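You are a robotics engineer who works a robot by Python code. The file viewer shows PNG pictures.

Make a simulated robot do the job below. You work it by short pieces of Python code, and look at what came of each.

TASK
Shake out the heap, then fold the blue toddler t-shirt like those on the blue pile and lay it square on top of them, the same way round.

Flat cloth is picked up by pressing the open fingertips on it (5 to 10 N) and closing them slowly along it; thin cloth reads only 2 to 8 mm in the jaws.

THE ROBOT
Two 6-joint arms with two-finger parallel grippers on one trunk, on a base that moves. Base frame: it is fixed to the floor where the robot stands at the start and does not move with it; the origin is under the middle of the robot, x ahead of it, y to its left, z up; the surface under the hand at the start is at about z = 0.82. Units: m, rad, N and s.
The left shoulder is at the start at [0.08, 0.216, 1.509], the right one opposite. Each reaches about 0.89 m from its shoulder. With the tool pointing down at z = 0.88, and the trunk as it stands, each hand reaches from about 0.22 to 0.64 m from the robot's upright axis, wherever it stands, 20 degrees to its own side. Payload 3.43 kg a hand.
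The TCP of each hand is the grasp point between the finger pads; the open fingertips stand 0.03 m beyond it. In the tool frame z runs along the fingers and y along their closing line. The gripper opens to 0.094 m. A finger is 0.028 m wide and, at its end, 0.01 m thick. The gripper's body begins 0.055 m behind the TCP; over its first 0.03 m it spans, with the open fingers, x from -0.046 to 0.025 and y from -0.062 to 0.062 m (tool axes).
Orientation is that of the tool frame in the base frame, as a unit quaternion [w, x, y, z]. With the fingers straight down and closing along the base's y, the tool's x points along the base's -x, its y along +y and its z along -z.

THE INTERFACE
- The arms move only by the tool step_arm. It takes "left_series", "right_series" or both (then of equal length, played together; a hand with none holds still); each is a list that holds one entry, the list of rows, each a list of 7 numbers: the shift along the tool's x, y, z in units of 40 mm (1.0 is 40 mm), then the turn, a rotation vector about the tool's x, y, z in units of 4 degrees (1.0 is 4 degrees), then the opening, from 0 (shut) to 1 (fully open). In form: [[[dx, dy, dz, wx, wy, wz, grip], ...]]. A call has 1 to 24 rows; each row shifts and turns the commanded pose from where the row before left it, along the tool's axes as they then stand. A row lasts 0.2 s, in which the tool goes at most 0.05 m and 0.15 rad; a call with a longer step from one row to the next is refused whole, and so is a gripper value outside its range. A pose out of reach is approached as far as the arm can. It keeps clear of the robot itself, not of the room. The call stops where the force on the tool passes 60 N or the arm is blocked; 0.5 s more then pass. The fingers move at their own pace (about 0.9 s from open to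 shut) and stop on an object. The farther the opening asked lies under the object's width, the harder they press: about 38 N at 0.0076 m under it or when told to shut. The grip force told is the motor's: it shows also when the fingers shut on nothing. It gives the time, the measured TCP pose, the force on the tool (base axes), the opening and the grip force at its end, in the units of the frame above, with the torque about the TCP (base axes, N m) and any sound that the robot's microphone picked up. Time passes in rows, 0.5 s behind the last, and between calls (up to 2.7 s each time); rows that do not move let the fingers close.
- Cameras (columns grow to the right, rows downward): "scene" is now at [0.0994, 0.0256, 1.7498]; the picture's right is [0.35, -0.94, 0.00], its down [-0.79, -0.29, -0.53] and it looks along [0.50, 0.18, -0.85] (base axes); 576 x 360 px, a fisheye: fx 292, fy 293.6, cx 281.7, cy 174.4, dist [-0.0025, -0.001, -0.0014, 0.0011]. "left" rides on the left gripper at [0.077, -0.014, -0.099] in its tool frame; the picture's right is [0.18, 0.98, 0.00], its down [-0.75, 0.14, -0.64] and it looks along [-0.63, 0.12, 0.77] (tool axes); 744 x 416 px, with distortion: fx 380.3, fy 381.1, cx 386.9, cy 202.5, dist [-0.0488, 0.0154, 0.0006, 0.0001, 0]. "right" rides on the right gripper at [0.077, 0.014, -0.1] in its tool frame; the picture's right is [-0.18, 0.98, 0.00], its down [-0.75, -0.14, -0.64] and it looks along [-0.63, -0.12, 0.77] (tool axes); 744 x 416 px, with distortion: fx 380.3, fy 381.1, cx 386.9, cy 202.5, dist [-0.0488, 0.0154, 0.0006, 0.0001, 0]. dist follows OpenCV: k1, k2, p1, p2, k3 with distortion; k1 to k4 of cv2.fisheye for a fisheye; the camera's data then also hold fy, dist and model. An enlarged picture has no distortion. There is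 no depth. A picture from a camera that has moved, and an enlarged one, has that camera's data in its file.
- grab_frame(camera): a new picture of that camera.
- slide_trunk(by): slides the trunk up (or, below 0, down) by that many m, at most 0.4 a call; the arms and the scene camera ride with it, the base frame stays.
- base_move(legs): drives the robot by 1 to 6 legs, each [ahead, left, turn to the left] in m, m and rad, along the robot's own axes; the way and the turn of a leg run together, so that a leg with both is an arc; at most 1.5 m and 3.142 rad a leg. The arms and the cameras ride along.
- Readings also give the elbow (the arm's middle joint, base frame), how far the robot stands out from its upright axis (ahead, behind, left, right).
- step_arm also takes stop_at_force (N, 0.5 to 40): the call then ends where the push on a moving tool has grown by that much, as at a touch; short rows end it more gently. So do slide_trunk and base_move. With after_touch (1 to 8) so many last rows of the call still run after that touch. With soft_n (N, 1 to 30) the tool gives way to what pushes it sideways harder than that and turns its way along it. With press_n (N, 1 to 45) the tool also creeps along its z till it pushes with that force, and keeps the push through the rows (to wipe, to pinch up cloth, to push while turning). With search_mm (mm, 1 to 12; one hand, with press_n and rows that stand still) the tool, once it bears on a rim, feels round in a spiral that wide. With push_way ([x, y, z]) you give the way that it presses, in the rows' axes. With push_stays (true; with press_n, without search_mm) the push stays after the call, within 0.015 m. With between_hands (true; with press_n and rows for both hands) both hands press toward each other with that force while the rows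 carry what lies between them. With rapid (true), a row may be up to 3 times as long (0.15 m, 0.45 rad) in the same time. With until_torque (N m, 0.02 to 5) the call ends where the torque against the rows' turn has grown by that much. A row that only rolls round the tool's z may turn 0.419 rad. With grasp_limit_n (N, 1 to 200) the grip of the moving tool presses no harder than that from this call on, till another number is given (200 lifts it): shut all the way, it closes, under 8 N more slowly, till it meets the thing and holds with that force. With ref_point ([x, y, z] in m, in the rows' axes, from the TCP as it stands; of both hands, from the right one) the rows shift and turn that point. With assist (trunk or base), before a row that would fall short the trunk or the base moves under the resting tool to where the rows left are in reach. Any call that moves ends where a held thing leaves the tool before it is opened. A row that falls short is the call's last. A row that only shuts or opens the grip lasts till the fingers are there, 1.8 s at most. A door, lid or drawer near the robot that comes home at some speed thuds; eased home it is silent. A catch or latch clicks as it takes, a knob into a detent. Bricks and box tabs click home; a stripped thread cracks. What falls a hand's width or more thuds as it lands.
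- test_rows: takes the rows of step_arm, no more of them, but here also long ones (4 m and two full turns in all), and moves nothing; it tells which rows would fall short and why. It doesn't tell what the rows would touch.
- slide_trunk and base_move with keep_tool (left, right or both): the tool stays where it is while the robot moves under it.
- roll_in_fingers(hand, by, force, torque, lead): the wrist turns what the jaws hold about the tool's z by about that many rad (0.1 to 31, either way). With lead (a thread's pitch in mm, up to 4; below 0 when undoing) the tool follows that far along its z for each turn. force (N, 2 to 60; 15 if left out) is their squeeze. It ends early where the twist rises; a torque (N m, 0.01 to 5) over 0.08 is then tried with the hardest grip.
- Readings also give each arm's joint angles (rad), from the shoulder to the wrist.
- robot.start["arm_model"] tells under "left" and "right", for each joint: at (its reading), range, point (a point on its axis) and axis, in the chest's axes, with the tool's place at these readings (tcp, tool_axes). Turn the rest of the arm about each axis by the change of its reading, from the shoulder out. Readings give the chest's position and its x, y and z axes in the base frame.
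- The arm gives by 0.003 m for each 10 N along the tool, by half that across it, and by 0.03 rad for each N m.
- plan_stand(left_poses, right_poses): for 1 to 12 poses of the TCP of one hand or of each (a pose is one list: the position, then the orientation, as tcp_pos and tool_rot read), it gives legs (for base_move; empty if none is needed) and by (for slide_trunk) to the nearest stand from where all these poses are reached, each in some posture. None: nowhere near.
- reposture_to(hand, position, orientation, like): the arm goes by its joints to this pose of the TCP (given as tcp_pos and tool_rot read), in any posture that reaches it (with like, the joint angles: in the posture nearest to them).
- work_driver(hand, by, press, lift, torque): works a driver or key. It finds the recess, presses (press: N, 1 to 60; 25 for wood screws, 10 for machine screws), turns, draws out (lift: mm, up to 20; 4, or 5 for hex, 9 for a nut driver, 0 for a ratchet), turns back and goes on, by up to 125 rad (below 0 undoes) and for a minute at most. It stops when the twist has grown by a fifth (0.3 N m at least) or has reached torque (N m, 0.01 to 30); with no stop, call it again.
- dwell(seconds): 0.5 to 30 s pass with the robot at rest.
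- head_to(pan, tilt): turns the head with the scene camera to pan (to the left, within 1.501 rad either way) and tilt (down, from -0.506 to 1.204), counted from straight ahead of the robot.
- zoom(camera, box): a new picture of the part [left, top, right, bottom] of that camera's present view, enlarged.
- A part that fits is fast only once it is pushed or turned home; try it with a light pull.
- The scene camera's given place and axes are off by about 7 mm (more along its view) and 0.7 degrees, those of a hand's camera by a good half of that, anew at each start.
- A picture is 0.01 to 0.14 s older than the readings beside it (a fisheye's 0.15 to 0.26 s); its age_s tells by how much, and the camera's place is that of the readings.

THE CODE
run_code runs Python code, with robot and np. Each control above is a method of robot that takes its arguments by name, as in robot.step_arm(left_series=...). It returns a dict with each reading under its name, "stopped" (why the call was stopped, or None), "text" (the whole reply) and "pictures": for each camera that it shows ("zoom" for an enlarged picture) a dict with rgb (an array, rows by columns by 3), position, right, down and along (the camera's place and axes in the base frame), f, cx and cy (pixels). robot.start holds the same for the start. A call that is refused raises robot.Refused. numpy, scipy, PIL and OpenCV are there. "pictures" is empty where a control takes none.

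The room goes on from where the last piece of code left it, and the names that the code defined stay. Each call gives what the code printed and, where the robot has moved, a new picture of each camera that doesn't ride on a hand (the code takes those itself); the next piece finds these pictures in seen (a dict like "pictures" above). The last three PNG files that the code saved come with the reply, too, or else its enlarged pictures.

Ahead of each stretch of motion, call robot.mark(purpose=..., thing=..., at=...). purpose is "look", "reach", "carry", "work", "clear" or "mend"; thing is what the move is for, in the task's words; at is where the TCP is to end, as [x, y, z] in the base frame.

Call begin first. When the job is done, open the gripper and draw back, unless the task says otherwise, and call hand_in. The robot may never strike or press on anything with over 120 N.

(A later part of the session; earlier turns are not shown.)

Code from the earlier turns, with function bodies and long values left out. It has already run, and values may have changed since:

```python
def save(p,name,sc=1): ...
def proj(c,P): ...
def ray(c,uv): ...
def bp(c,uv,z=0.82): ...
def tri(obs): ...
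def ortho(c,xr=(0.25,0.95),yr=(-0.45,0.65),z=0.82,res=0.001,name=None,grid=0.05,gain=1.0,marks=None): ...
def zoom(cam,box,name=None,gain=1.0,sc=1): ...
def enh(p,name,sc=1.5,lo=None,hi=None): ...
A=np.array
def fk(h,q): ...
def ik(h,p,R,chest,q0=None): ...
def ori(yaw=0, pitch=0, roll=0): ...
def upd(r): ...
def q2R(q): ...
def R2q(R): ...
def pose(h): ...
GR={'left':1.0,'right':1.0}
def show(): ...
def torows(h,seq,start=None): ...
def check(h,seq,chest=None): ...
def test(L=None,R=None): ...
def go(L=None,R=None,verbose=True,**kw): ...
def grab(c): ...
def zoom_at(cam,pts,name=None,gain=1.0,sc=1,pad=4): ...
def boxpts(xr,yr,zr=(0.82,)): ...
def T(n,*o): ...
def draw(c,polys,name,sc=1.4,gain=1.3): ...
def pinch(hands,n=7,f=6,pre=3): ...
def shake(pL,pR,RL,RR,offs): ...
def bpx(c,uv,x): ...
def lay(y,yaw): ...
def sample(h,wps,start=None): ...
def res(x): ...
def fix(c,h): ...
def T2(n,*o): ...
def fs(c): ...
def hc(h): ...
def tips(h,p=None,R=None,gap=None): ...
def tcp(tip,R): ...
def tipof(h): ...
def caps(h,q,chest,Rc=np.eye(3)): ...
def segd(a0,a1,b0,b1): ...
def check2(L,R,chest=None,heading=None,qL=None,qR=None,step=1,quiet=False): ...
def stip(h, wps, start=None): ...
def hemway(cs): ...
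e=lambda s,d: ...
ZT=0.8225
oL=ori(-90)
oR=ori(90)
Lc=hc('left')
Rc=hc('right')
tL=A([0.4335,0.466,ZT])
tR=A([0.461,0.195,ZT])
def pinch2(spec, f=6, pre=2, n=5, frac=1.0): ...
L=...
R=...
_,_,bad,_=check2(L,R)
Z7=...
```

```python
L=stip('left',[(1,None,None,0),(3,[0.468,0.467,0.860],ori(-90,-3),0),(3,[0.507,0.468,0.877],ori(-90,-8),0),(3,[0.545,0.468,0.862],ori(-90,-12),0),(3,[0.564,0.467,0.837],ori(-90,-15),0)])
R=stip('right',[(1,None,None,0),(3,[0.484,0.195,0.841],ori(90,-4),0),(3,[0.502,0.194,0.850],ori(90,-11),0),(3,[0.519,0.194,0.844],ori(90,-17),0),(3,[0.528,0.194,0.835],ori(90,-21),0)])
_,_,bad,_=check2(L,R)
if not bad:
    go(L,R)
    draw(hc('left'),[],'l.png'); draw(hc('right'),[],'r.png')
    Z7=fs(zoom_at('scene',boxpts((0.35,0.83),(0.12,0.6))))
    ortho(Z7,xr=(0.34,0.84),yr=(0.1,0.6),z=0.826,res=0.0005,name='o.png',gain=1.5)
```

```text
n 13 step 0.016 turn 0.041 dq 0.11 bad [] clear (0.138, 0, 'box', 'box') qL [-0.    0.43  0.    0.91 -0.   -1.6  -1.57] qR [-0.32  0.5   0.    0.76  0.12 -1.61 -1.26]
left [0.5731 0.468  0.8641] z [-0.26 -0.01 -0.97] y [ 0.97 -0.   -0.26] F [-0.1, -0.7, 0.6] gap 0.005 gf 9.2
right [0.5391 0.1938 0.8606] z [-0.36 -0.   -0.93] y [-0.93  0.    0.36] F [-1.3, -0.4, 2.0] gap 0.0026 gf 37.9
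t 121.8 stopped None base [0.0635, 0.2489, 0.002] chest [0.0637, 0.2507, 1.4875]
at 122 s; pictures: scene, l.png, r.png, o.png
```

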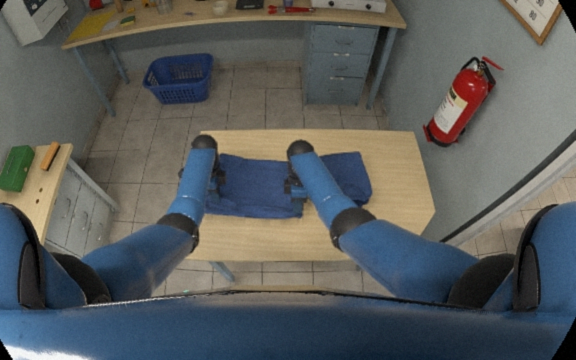

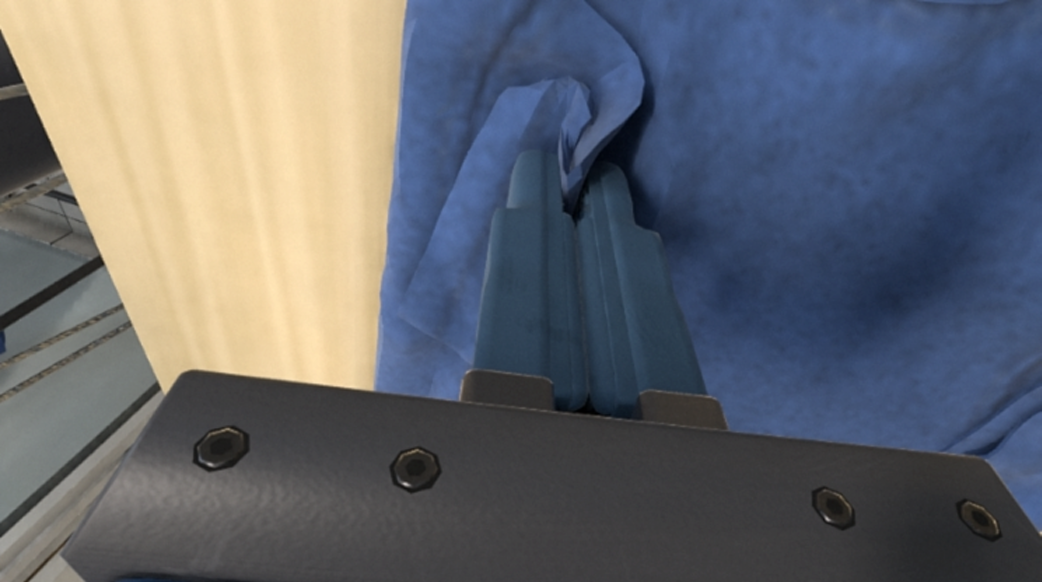

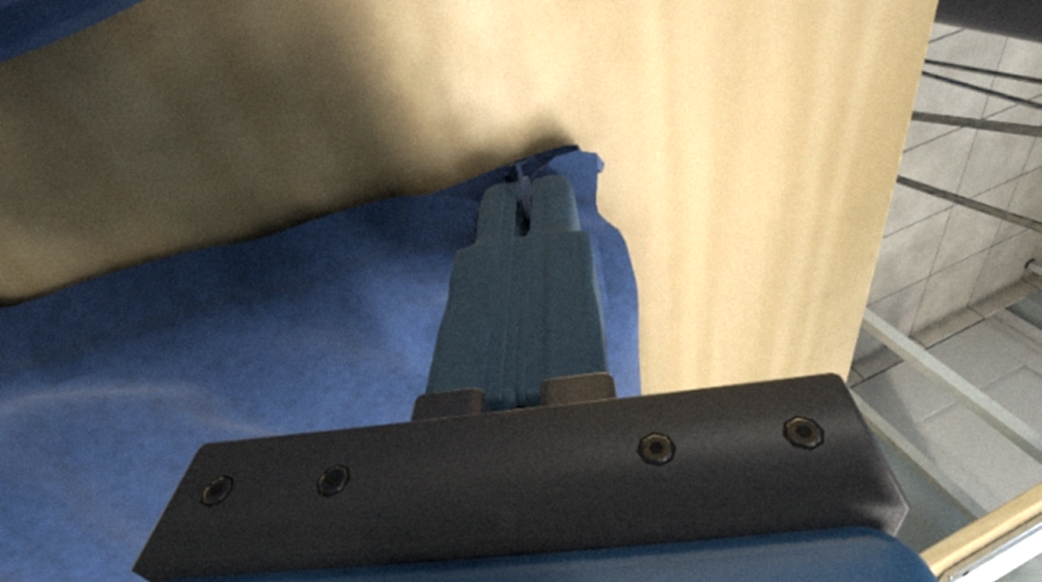

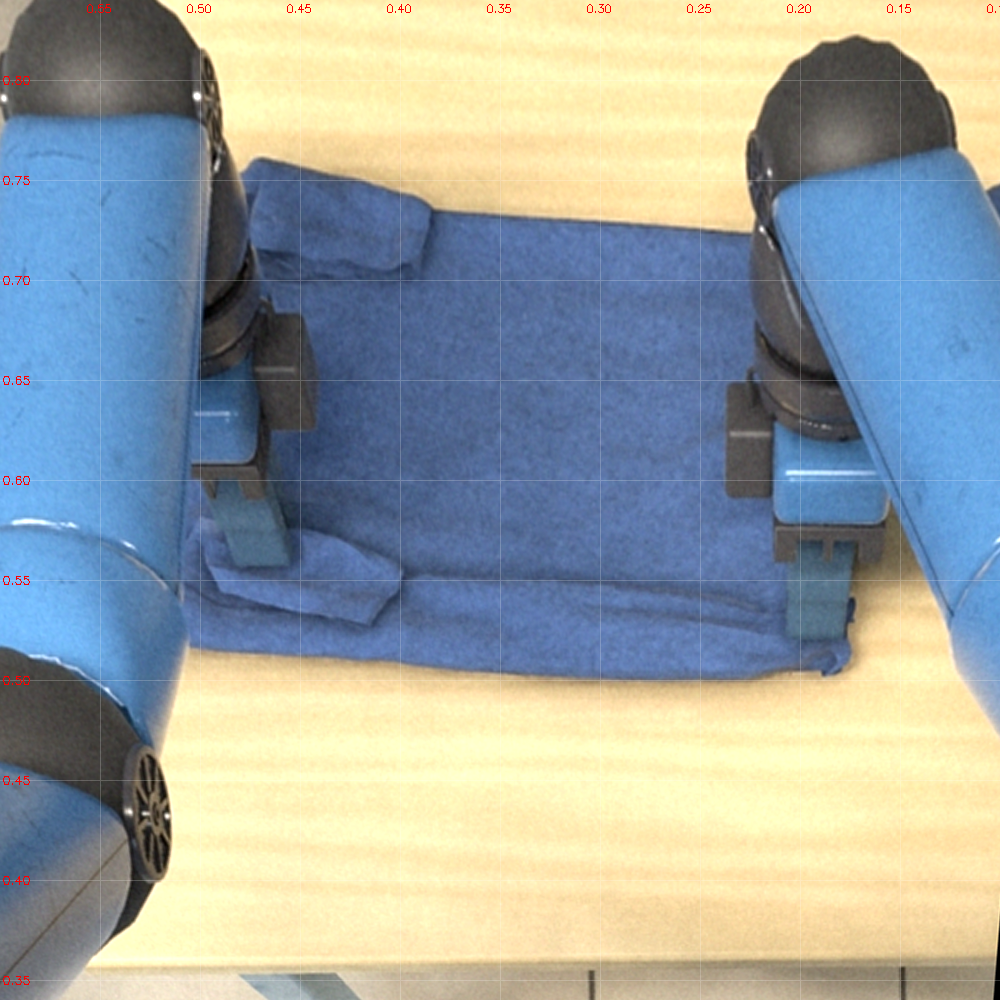

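```python
robot.mark(purpose='clear',thing='near flap of the t-shirt',at=[0.58,0.48,0.92])
L=stip('left',[(3,[0.579,0.467,0.839],ori(-90,-10),0.38),(3,[0.600,0.467,0.845],ori(-90,-4),0.38),(4,[0.59,0.48,0.895],ori(-90,0),0.42)])
R=stip('right',[(3,[0.543,0.194,0.837],ori(90,-13),0.38),(3,[0.565,0.194,0.840],ori(90,-5),0.38),(4,[0.59,0.18,0.895],ori(90,0),0.42)])
_,_,bad,_=check2(L,R)
if not bad:
    go(L,R)
    Lc=hc('left'); draw(Lc,[],'l.png'); Rc=hc('right'); draw(Rc,[],'r.png')
    Z7=fs(zoom_at('scene',boxpts((0.45,0.80),(0.14,0.58))))
    ortho(Z7,xr=(0.40,0.84),yr=(0.1,0.6),z=0.826,res=0.0005,name='o.png',gain=1.5)
```

```text
n 10 step 0.020 turn 0.047 dq 0.10 bad [] clear (0.141, 2, 'box', 'box') qL [ 0.03  0.26  0.    1.38  0.   -1.63 -1.6 ] qR [-0.31  0.32  0.    1.28 -0.   -1.61 -1.26]
left [0.5897 0.4802 0.9254] z [-0. -0. -1.] y [ 1.  0. -0.] F [-0.3, -2.0, -0.2] gap 0.0384 gf 0.0
right [0.5893 0.1787 0.9245] z [-0.  0. -1.] y [-1. -0.  0.] F [0.5, 0.1, -0.7] gap 0.0386 gf 0.0
t 124.4 stopped None base [0.0635, 0.2489, 0.002] chest [0.0635, 0.2509, 1.4875]
at 124 s; pictures: scene, l.png, r.png, o.png
```

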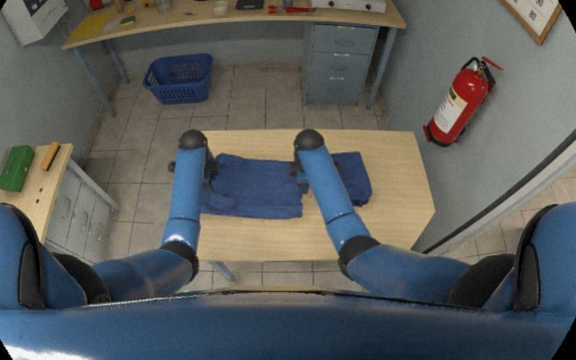

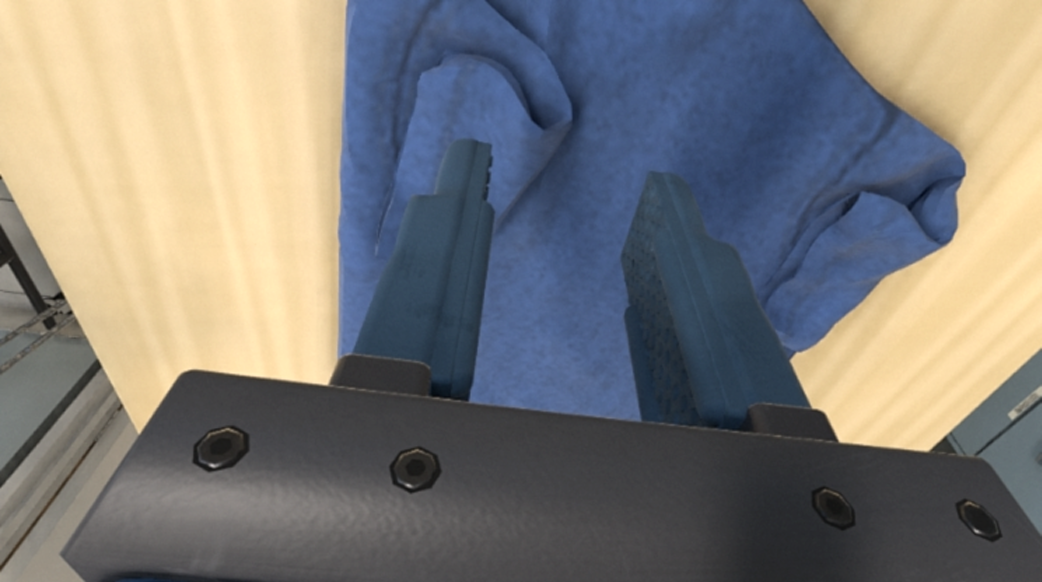

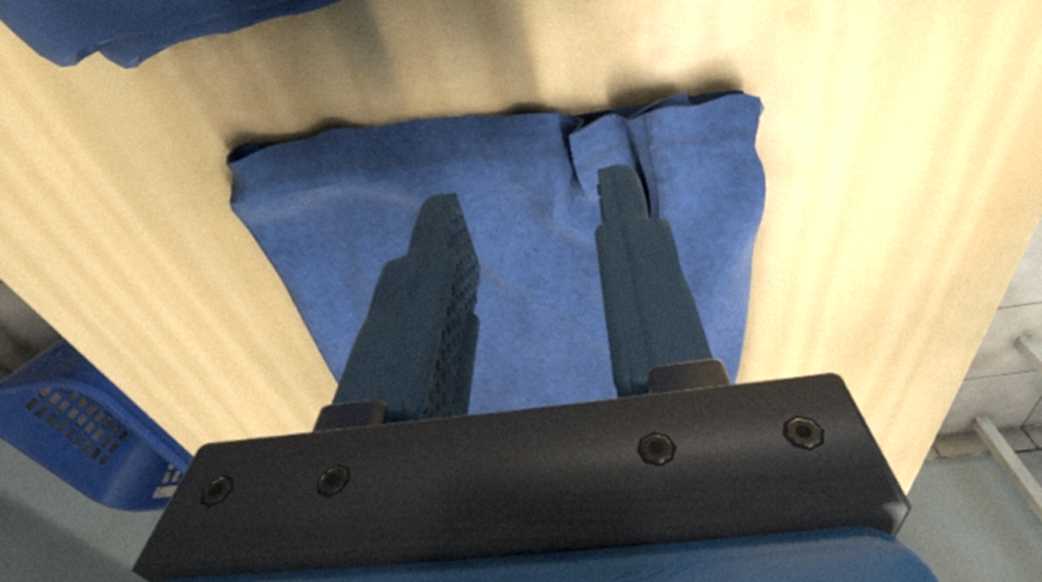

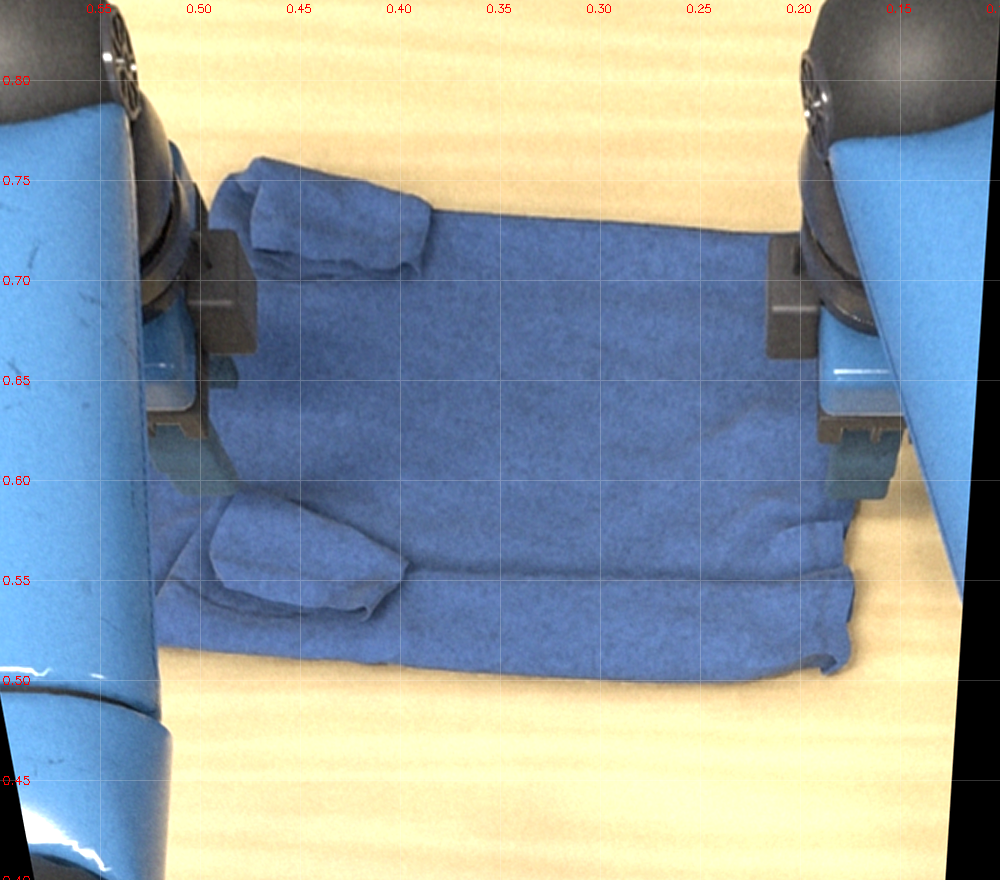

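```python
a=fs(zoom_at('scene',boxpts((0.51,0.62),(0.38,0.52),(0.83,)),'a.png',1.6,1.6))
b=fix(zoom('left',[220,0,460,210],'b.png',1.5,1.6),'left')
c=fix(zoom('left',[520,70,720,270],'c.png',1.5,1.6),'left')
```

```text
at 124 s; pictures: a.png, b.png, c.png
```

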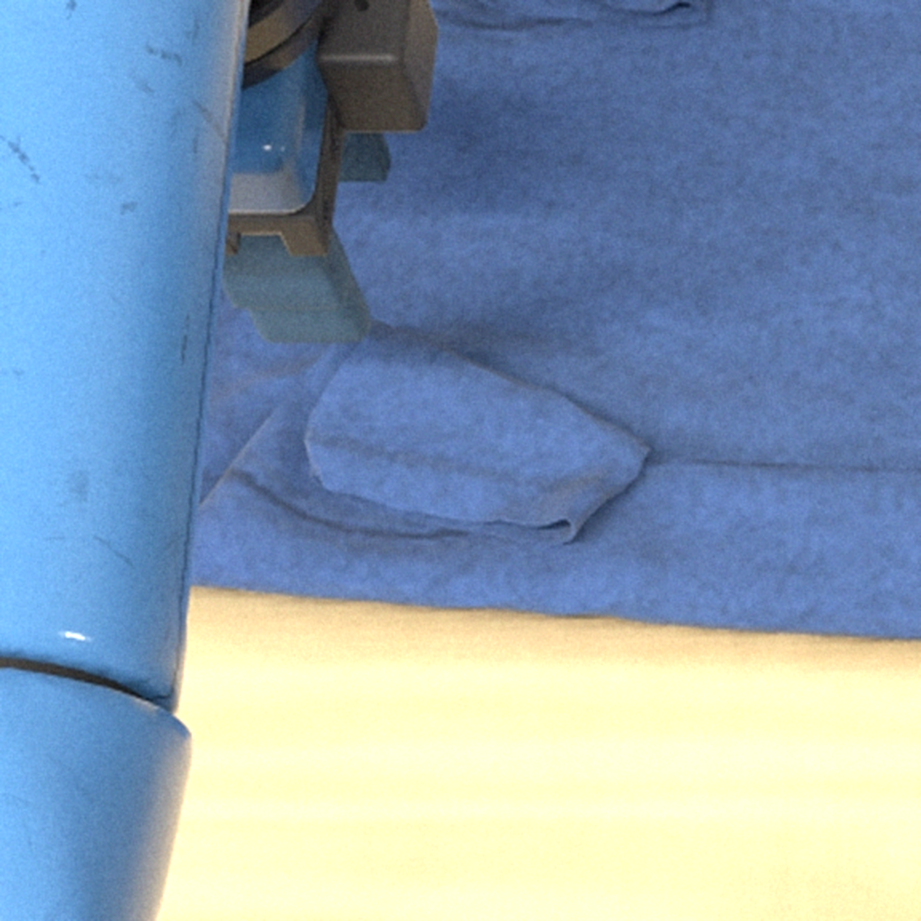

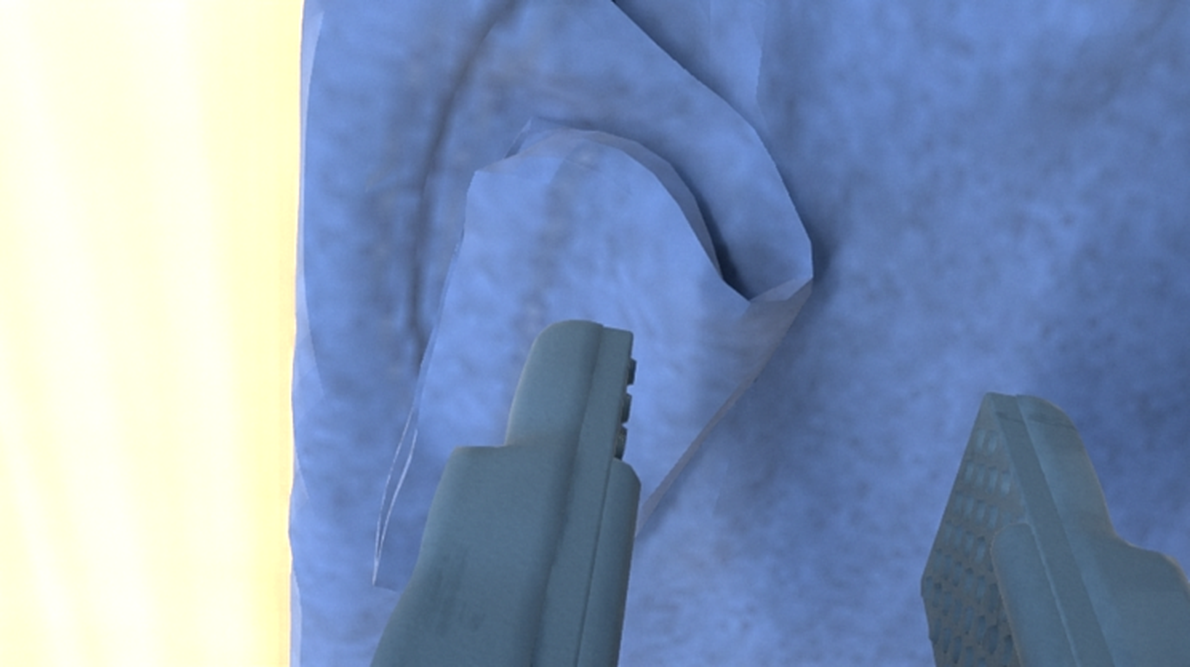

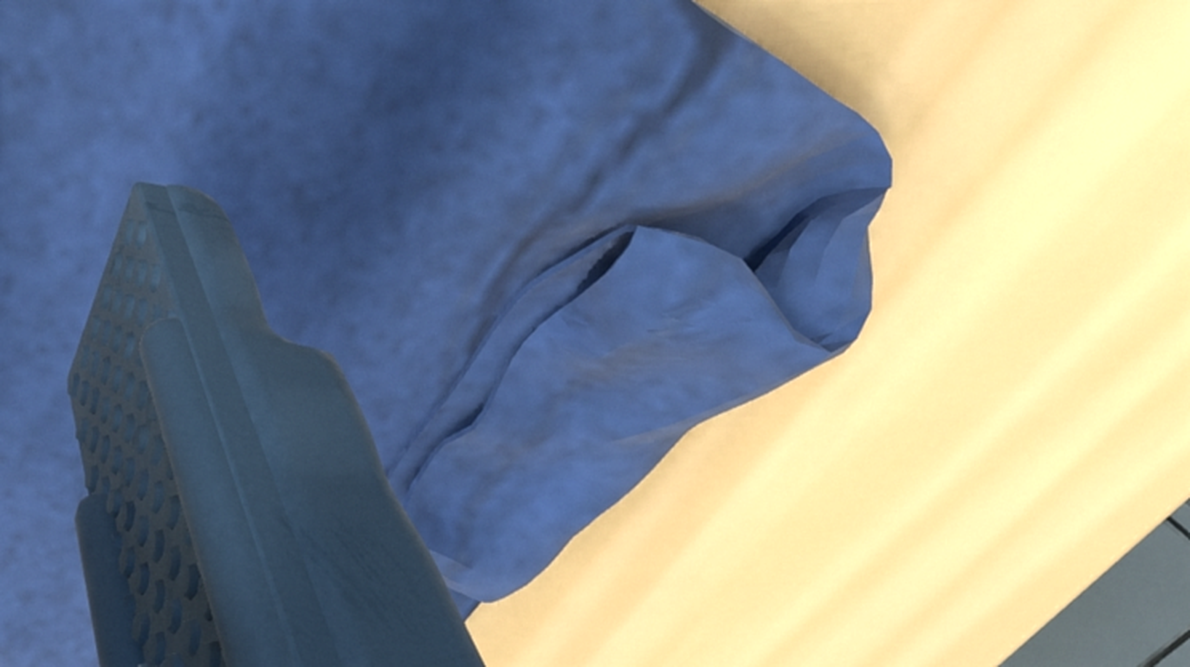

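```python
T('cuff top corner',(a,(322,485),1.6),(b,(473,172),1.6))
T('cuff underarm',(a,(573,540),1.6),(b,(373,583),1.6))
T('seam end',(a,(306,440),1.6),(b,(545,135),1.6))
for uv in [(465,235),(440,315),(415,410)]: print(bp(b,A(uv)/1.6,0.831))
print('fold',bp(b,A((811,280))/1.6,0.83),bp(b,A((640,530))/1.6,0.83))
oC=ori(-104,3)
tC=A([0.5475,0.459,0.8275])
robot.mark(purpose='reach',thing='turned-back cuff of the near sleeve',at=list(tC+[0,0,0.03]))
L=stip('left',[(5,tC+[0,0,0.022],oC,0.33)])
check('left',L); go(L)
Lc=hc('left'); draw(Lc,tips('left',tcp(tC,oC)),'l.png')
```

```text
cuff top corner [0.5432 0.4852 0.8365] [(0.6, -0.4), (-0.7, -1.0)]
cuff underarm [0.5272 0.4114 0.8406] [(3.6, -5.0), (-7.1, -6.3)]
seam end [0.5545 0.4918 0.8389] [(-2.3, 2.4), (4.3, 5.7)]
[0.5416 0.4731 0.831 ]
[0.5381 0.4591 0.831 ]
[0.5343 0.4408 0.831 ]
fold [0.596  0.4757 0.83  ] [0.5754 0.4227 0.83  ]
left n 5 max step 0.0176 max turn 0.051 bad [] q [-0.02  0.11  0.    1.43 -0.   -1.49 -1.8 ]
left [0.5458 0.459  0.8794] z [ 0.05  0.   -1.  ] y [ 0.97 -0.24  0.05] F [-0.7, 0.9, 0.7] gap 0.0326 gf 0.0
right [0.5897 0.1797 0.9251] z [-0.  0. -1.] y [-1. -0.  0.] F [0.1, -0.6, -1.4] gap 0.0386 gf 0.0
t 125.9 stopped None base [0.0635, 0.2489, 0.002] chest [0.0633, 0.2508, 1.4875]
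at 126 s; pictures: scene, l.png
```

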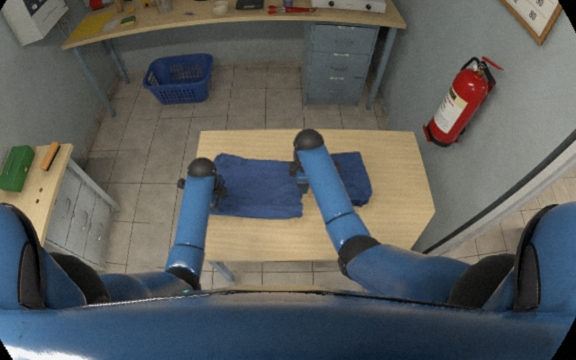

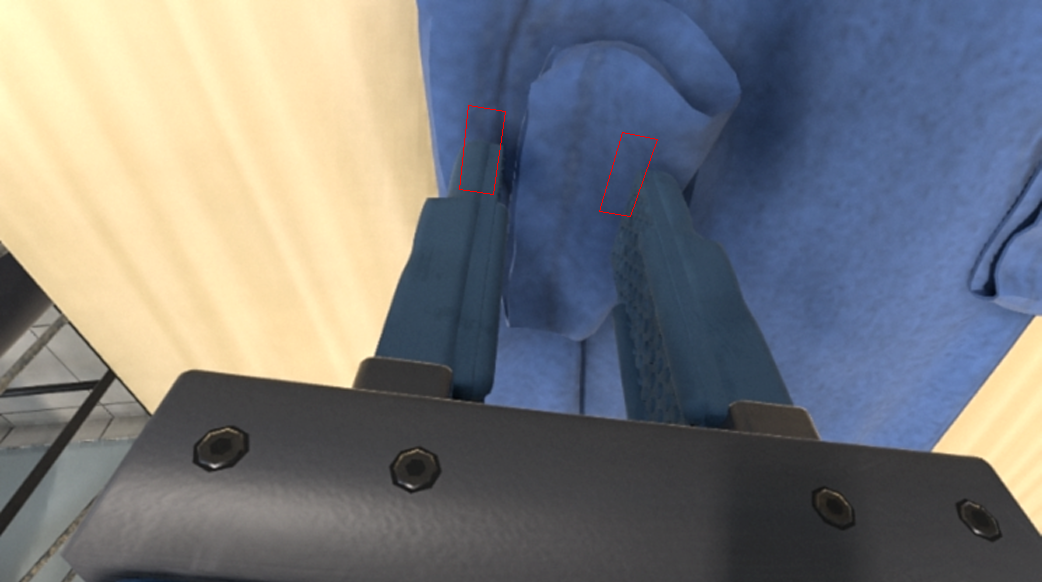

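```python
tC=A([0.5470,0.459,0.8285])
L=stip('left',[(3,tC,oC,0.33)]); go(L)
c1=fix(zoom('left',[280,10,560,260],'a.png',1.5,1.4),'left')
u=oC[:,1].copy(); u[2]=0
L=stip('left',[(5,tC+u*0.0095,ori(-104,0),0.135),(1,tC+u*0.013,None,0),(3,None,None,0)])
go(L)
c2=fix(zoom('left',[280,10,560,260],'b.png',1.5,1.4),'left')
Z7=fs(zoom_at('scene',boxpts((0.48,0.66),(0.34,0.54)),'c.png',1.6,1.5))
```

```text
left [0.5457 0.459  0.8585] z [ 0.05  0.   -1.  ] y [ 0.97 -0.24  0.05] F [-0.2, -0.9, 1.7] gap 0.0306 gf 0.0
right [0.5897 0.1797 0.925 ] z [-0.  0. -1.] y [-1. -0.  0.] F [-0.1, -0.6, -1.3] gap 0.0386 gf 0.0
t 127.3 stopped None base [0.0635, 0.2489, 0.002] chest [0.0634, 0.2508, 1.4875]
left [0.56   0.4556 0.8588] z [ 0.  0. -1.] y [ 0.97 -0.24  0.  ] F [-0.7, 1.4, 0.9] gap 0.0043 gf 11.5
right [0.5896 0.1797 0.925 ] z [-0.  0. -1.] y [-1. -0.  0.] F [0.1, -0.5, -1.4] gap 0.0386 gf 0.1
t 129.2 stopped None base [0.0635, 0.2489, 0.002] chest [0.0633, 0.2507, 1.4875]
at 129 s; pictures: scene, a.png, b.png, c.png
```

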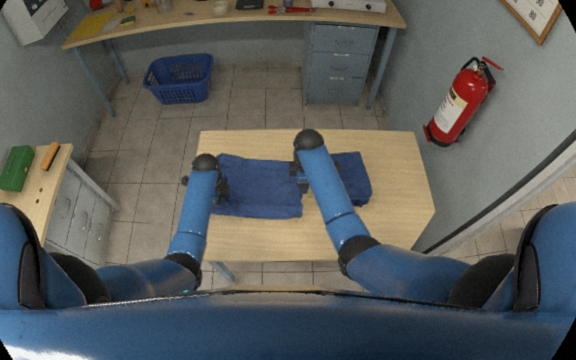

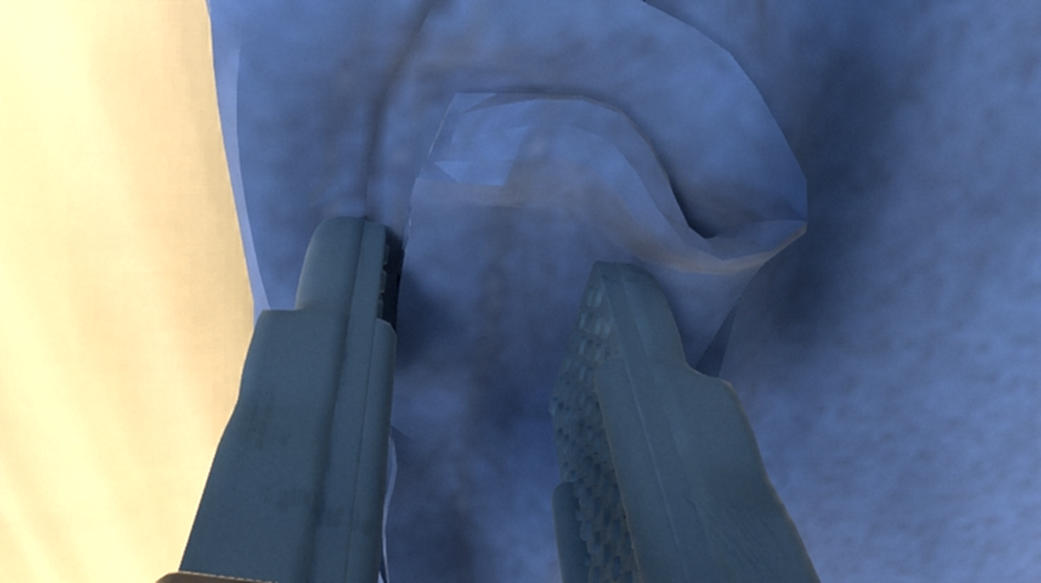

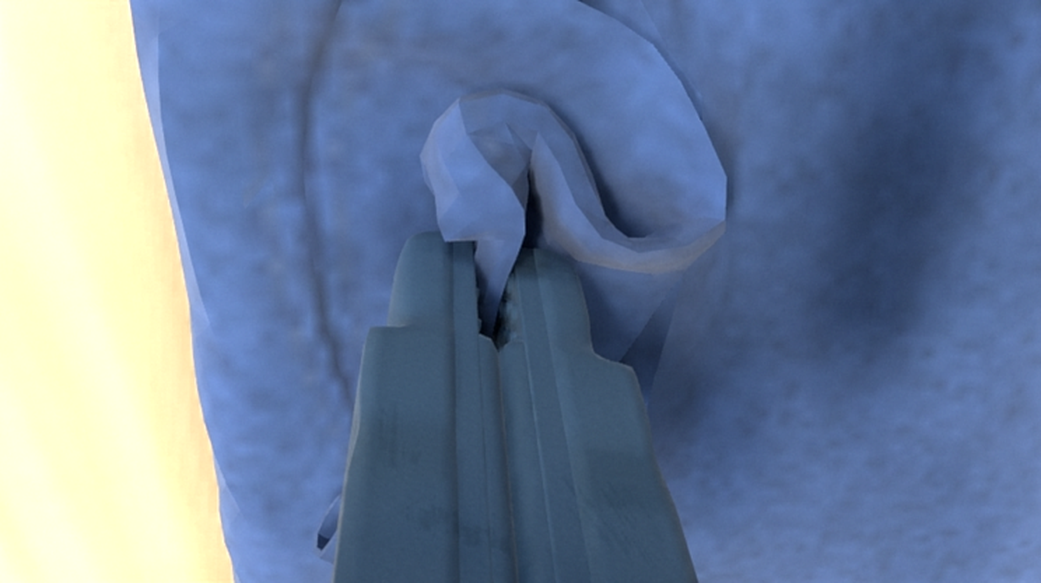

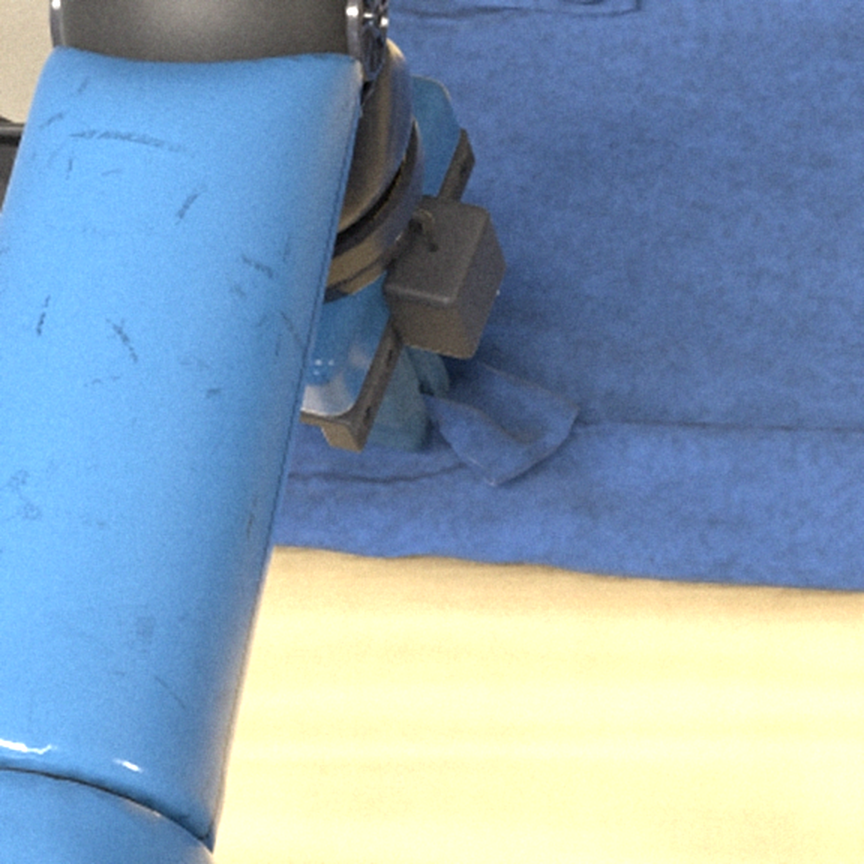

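```python
robot.mark(purpose='work',thing='lay the near cuff flat',at=[0.612,0.436,0.863])
L=stip('left',[(3,[0.570,0.452,0.848],ori(-106,-3),0),(3,[0.591,0.444,0.850],ori(-109,-7),0),(3,[0.609,0.437,0.834],ori(-111,-9),0)])
check('left',L); go(L)
c2=fix(zoom('left',[200,0,600,290],'b.png',1.5,1.4),'left')
Z7=fs(zoom_at('scene',boxpts((0.48,0.66),(0.34,0.54)),'c.png',1.6,1.5))
```

```text
left n 9 max step 0.0108 max turn 0.029 bad [] q [-0.06  0.51  0.    0.78  0.01 -1.45 -1.88]
left [0.6133 0.4372 0.8624] z [-0.16 -0.   -0.99] y [ 0.92 -0.36 -0.15] F [-1.3, 0.5, 0.2] gap 0.0043 gf 11.4
right [0.5898 0.1796 0.9249] z [-0.  0. -1.] y [-1. -0.  0.] F [0.0, 0.2, -1.3] gap 0.0386 gf 0.0
t 131.5 stopped None base [0.0635, 0.2489, 0.002] chest [0.0636, 0.2506, 1.4875]
at 131 s; pictures: scene, b.png, c.png
```

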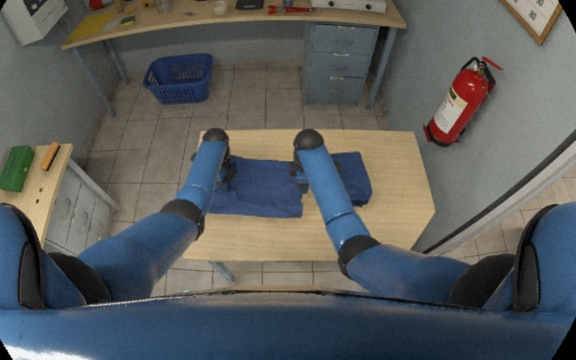

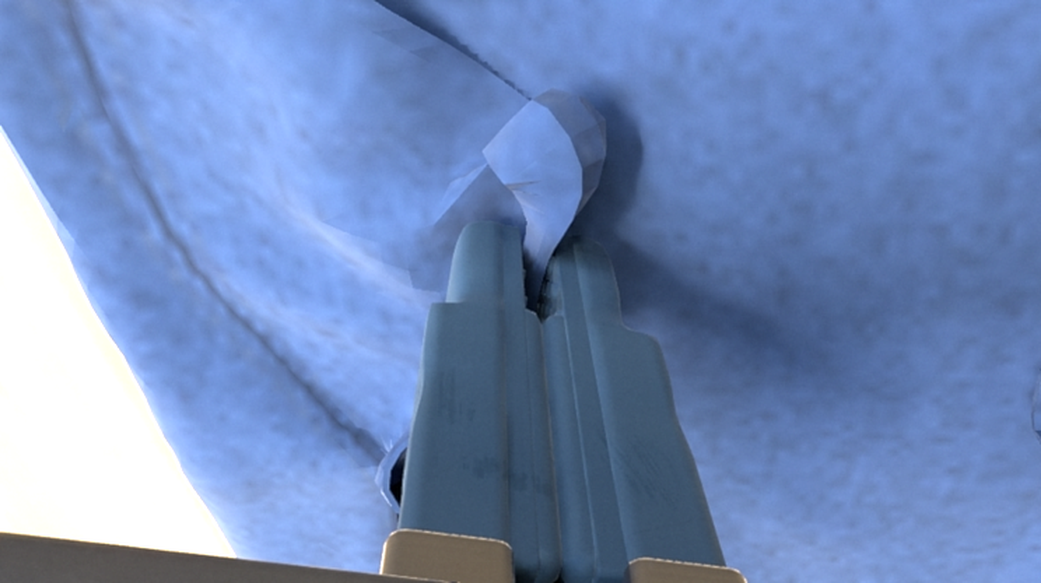

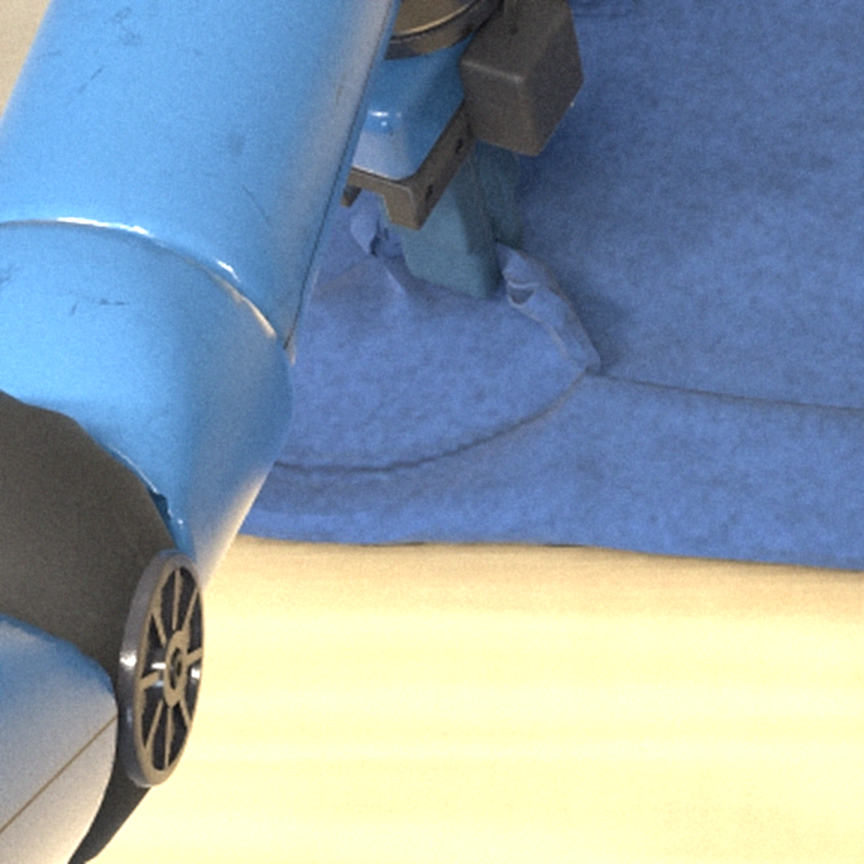

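```python
robot.mark(purpose='clear',thing='near cuff',at=[0.648,0.422,0.866])
L=stip('left',[(3,[0.624,0.431,0.8335],ori(-111,-4),0.36),(3,[0.648,0.422,0.836],ori(-111,0),0.36)])
check('left',L); go(L)
robot.mark(purpose='reach',thing='far cuff and far hem corner of the t-shirt',at=[0.715,0.44,0.89])
L=stip('left',[(4,[0.665,0.425,0.90],ori(-98,0),0.36),(5,[0.712,0.44,0.967],ori(-84,0),0.34)])
R=stip('right',[(9,[0.713,0.188,0.967],ori(90,0),0.40)])
_,_,bad,_=check2(L,R)
if not bad:
    go(L,R)
    Z7=fs(zoom_at('scene',boxpts((0.45,0.80),(0.14,0.58))))
    ortho(Z7,xr=(0.40,0.84),yr=(0.1,0.6),z=0.826,res=0.0005,name='o.png',gain=1.5)
    L7=hc('left'); R7=hc('right')
    r=upd(robot.slide_trunk(by=-0.105)); show()
    Lc=hc('left'); draw(Lc,tips('left',tcp([0.712,0.44,0.826],ori(-84))),'l.png'); Rc=hc('right'); draw(Rc,tips('right',tcp([0.713,0.188,ZT],ori(90))),'r.png')
```

```text
left n 6 max step 0.0096 max turn 0.03 bad [] q [-0.09  0.52  0.    0.79  0.   -1.3  -1.85]
left [0.6488 0.4218 0.8662] z [-0. -0. -1.] y [ 0.93 -0.36 -0.  ] F [-1.1, 0.1, 1.1] gap 0.0342 gf 0.0
right [0.5897 0.1797 0.925 ] z [-0.  0. -1.] y [-1. -0.  0.] F [-0.1, 0.0, -1.2] gap 0.0386 gf 0.1
t 133.1 stopped None base [0.0635, 0.2489, 0.002] chest [0.0633, 0.2507, 1.4875]
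n 9 step 0.021 turn 0.058 dq 0.07 bad [] clear (0.109, 3, 'box', 'box') qL [-0.05  0.66  0.    0.96  0.   -1.62 -1.42] qR [-0.26  0.75  0.    0.8  -0.   -1.55 -1.31]
left [0.7108 0.4402 0.9974] z [ 0.  0. -1.] y [0.99 0.11 0.  ] F [0.5, 0.7, -0.1] gap 0.0314 gf 0.0
right [0.7129 0.1877 0.9973] z [-0. -0. -1.] y [-1.  0. -0.] F [-1.0, 0.2, -1.7] gap 0.0386 gf 0.0
t 135.5 stopped None base [0.0635, 0.2489, 0.002] chest [0.0638, 0.2509, 1.4875]
left [0.7112 0.4402 0.8931] z [ 0.    0.01 -1.  ] y [0.99 0.11 0.  ] F [-1.1, 0.6, 1.4] gap 0.0314 gf 0.0
right [0.7129 0.1877 0.8925] z [ 0. -0. -1.] y [-1.  0. -0.] F [0.3, 0.4, -0.3] gap 0.0386 gf 0.1
t 137.3 stopped None base [0.0635, 0.2489, 0.002] chest [0.0631, 0.2507, 1.3824]
at 137 s; pictures: scene, o.png, l.png, r.png
```

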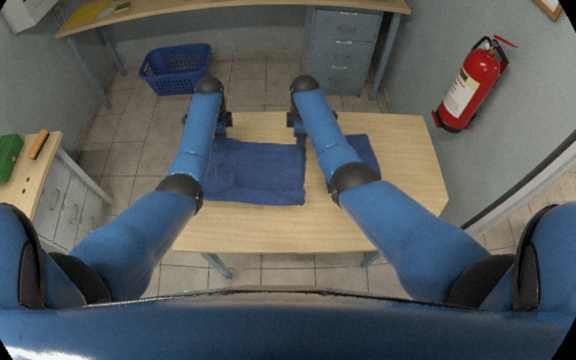

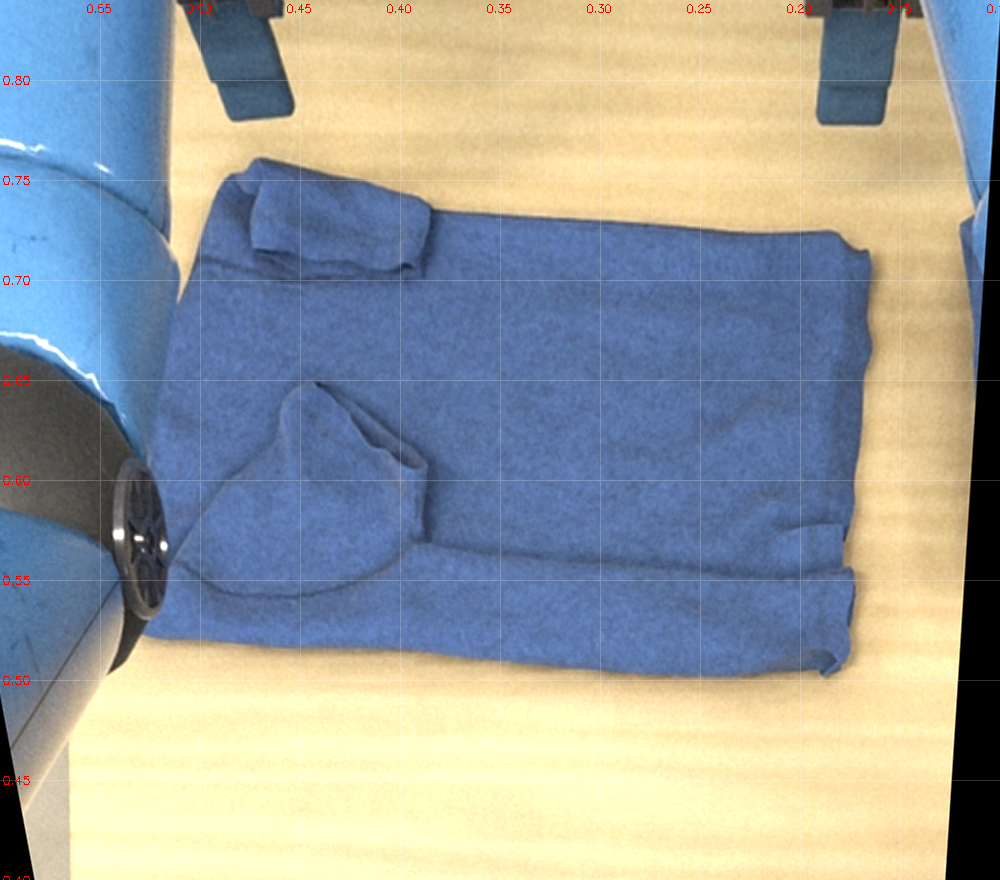

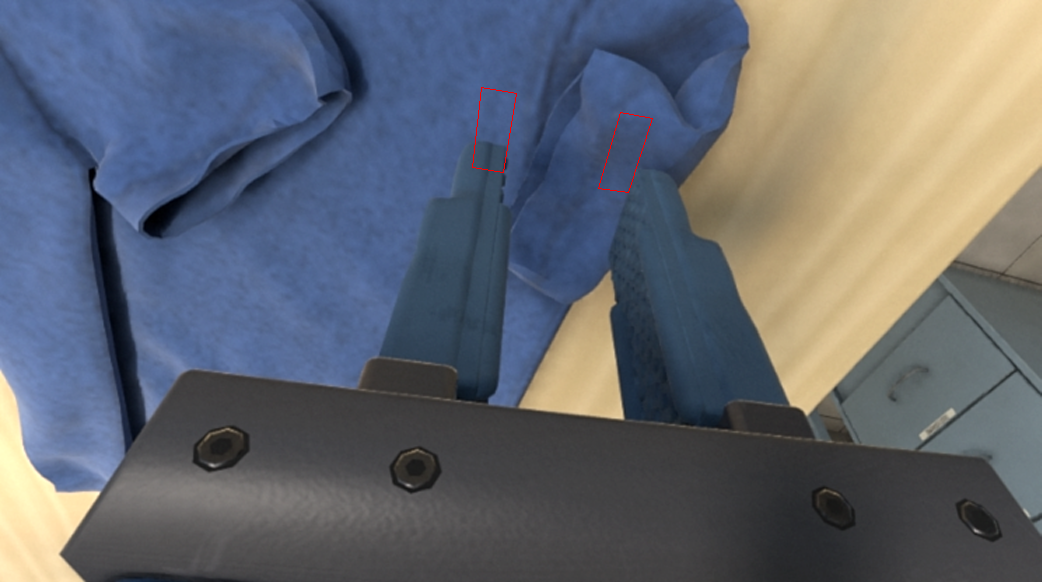

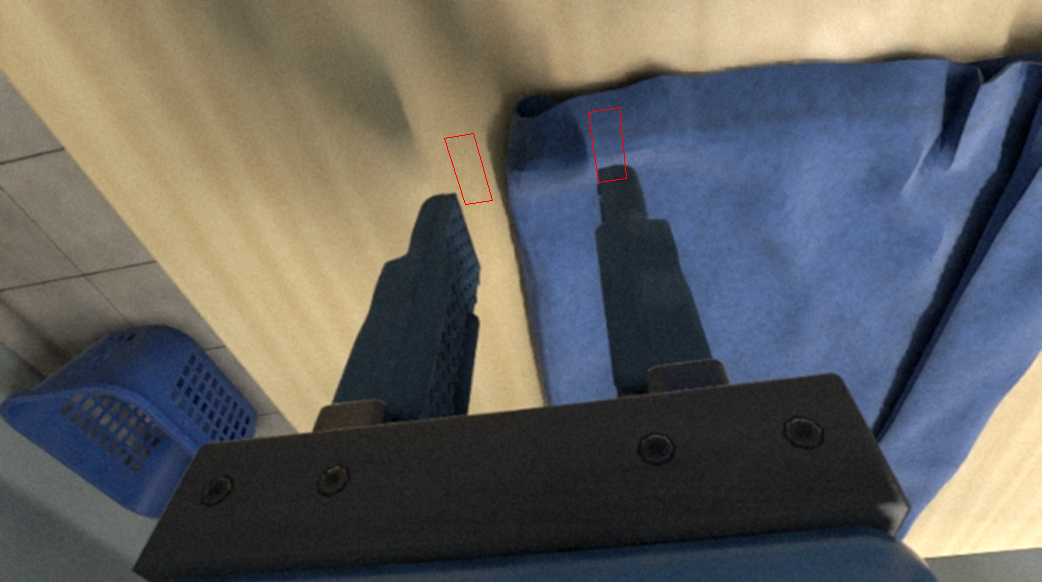

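```python
print('cuff edge',[bp(Lc,A(u)/1.4,0.829)[:2] for u in[(597,50),(560,100),(530,170),(512,215)]])
print('hem far edge',[bp(Rc,A(u)/1.4,0.824)[:2] for u in[(508,180),(530,290),(548,400)]],bp(Rc,A((520,98))/1.4,0.83))
oC=ori(-82,3); tC=A([0.7145,0.445,0.8258]); tR=A([0.7135,0.187,ZT])
L=stip('left',[(2,tC+[0,0,0.014],oC,0.35),(2,tC,oC,0.35)])
R=stip('right',[(2,tR+[0,0,0.017],ori(90),0.41),(2,tR+[0,0,0.003],None,0.41)])
check2(L,R); go(L,R)
c1=fix(zoom('left',[280,10,560,260],'a.png',1.5,1.4),'left')
r=pinch2({'right':[-1,0,0]})
u=oC[:,1].copy(); u[2]=0
L=stip('left',[(5,tC+u*0.010,ori(-82,0),0.135),(1,tC+u*0.0135,None,0),(3,None,None,0)])
go(L)
c2=fix(zoom('left',[280,10,560,260],'b.png',1.5,1.4),'left'); draw(hc('right'),[],'r.png')
```

```text
cuff edge [array([0.7132, 0.4703]), array([0.7078, 0.4541]), array([0.7056, 0.4302]), array([0.7044, 0.4125])]
hem far edge [array([0.7246, 0.1936]), array([0.7272, 0.2445]), array([0.7328, 0.3165])] [0.7136 0.1637 0.83  ]
n 4 step 0.013 turn 0.030 dq 0.07 bad [] clear (0.122, 0, 'box', 'box') qL [-0.04  0.64  0.    0.89 -0.   -1.47 -1.39] qR [-0.26  0.8   0.    0.59  0.   -1.39 -1.31]
left [0.7126 0.4447 0.8555] z [ 0.05 -0.   -1.  ] y [0.99 0.14 0.05] F [1.1, 0.7, 2.9] gap 0.0314 gf 0.1
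right [0.7133 0.1869 0.8558] z [ 0. -0. -1.] y [-1.  0. -0.] F [-0.1, 0.8, -0.6] gap 0.0386 gf 0.0
t 138.4 stopped None base [0.0635, 0.2489, 0.002] chest [0.0636, 0.2508, 1.3824]
left [0.7122 0.4448 0.8557] z [ 0.05 -0.   -1.  ] y [0.99 0.14 0.05] F [-0.1, -0.6, 1.4] gap 0.0314 gf 0.1
right [0.6976 0.1871 0.8528] z [ 0. -0. -1.] y [-1. -0. -0.] F [2.9, 1.5, 5.1] gap 0.003 gf 6.7
t 140.6 stopped None base [0.0636, 0.2489, 0.002] chest [0.0629, 0.251, 1.3824]
left [0.7274 0.4473 0.8561] z [ 0. -0. -1.] y [0.99 0.14 0.  ] F [-1.1, -0.9, 1.2] gap 0.0035 gf 6.1
right [0.6974 0.187  0.8528] z [ 0. -0. -1.] y [-1.  0. -0.] F [2.5, 1.4, 5.1] gap 0.003 gf 7.0
t 142.5 stopped None base [0.0635, 0.2489, 0.002] chest [0.0627, 0.2509, 1.3824]
at 143 s; pictures: scene, a.png, b.png, r.png
```

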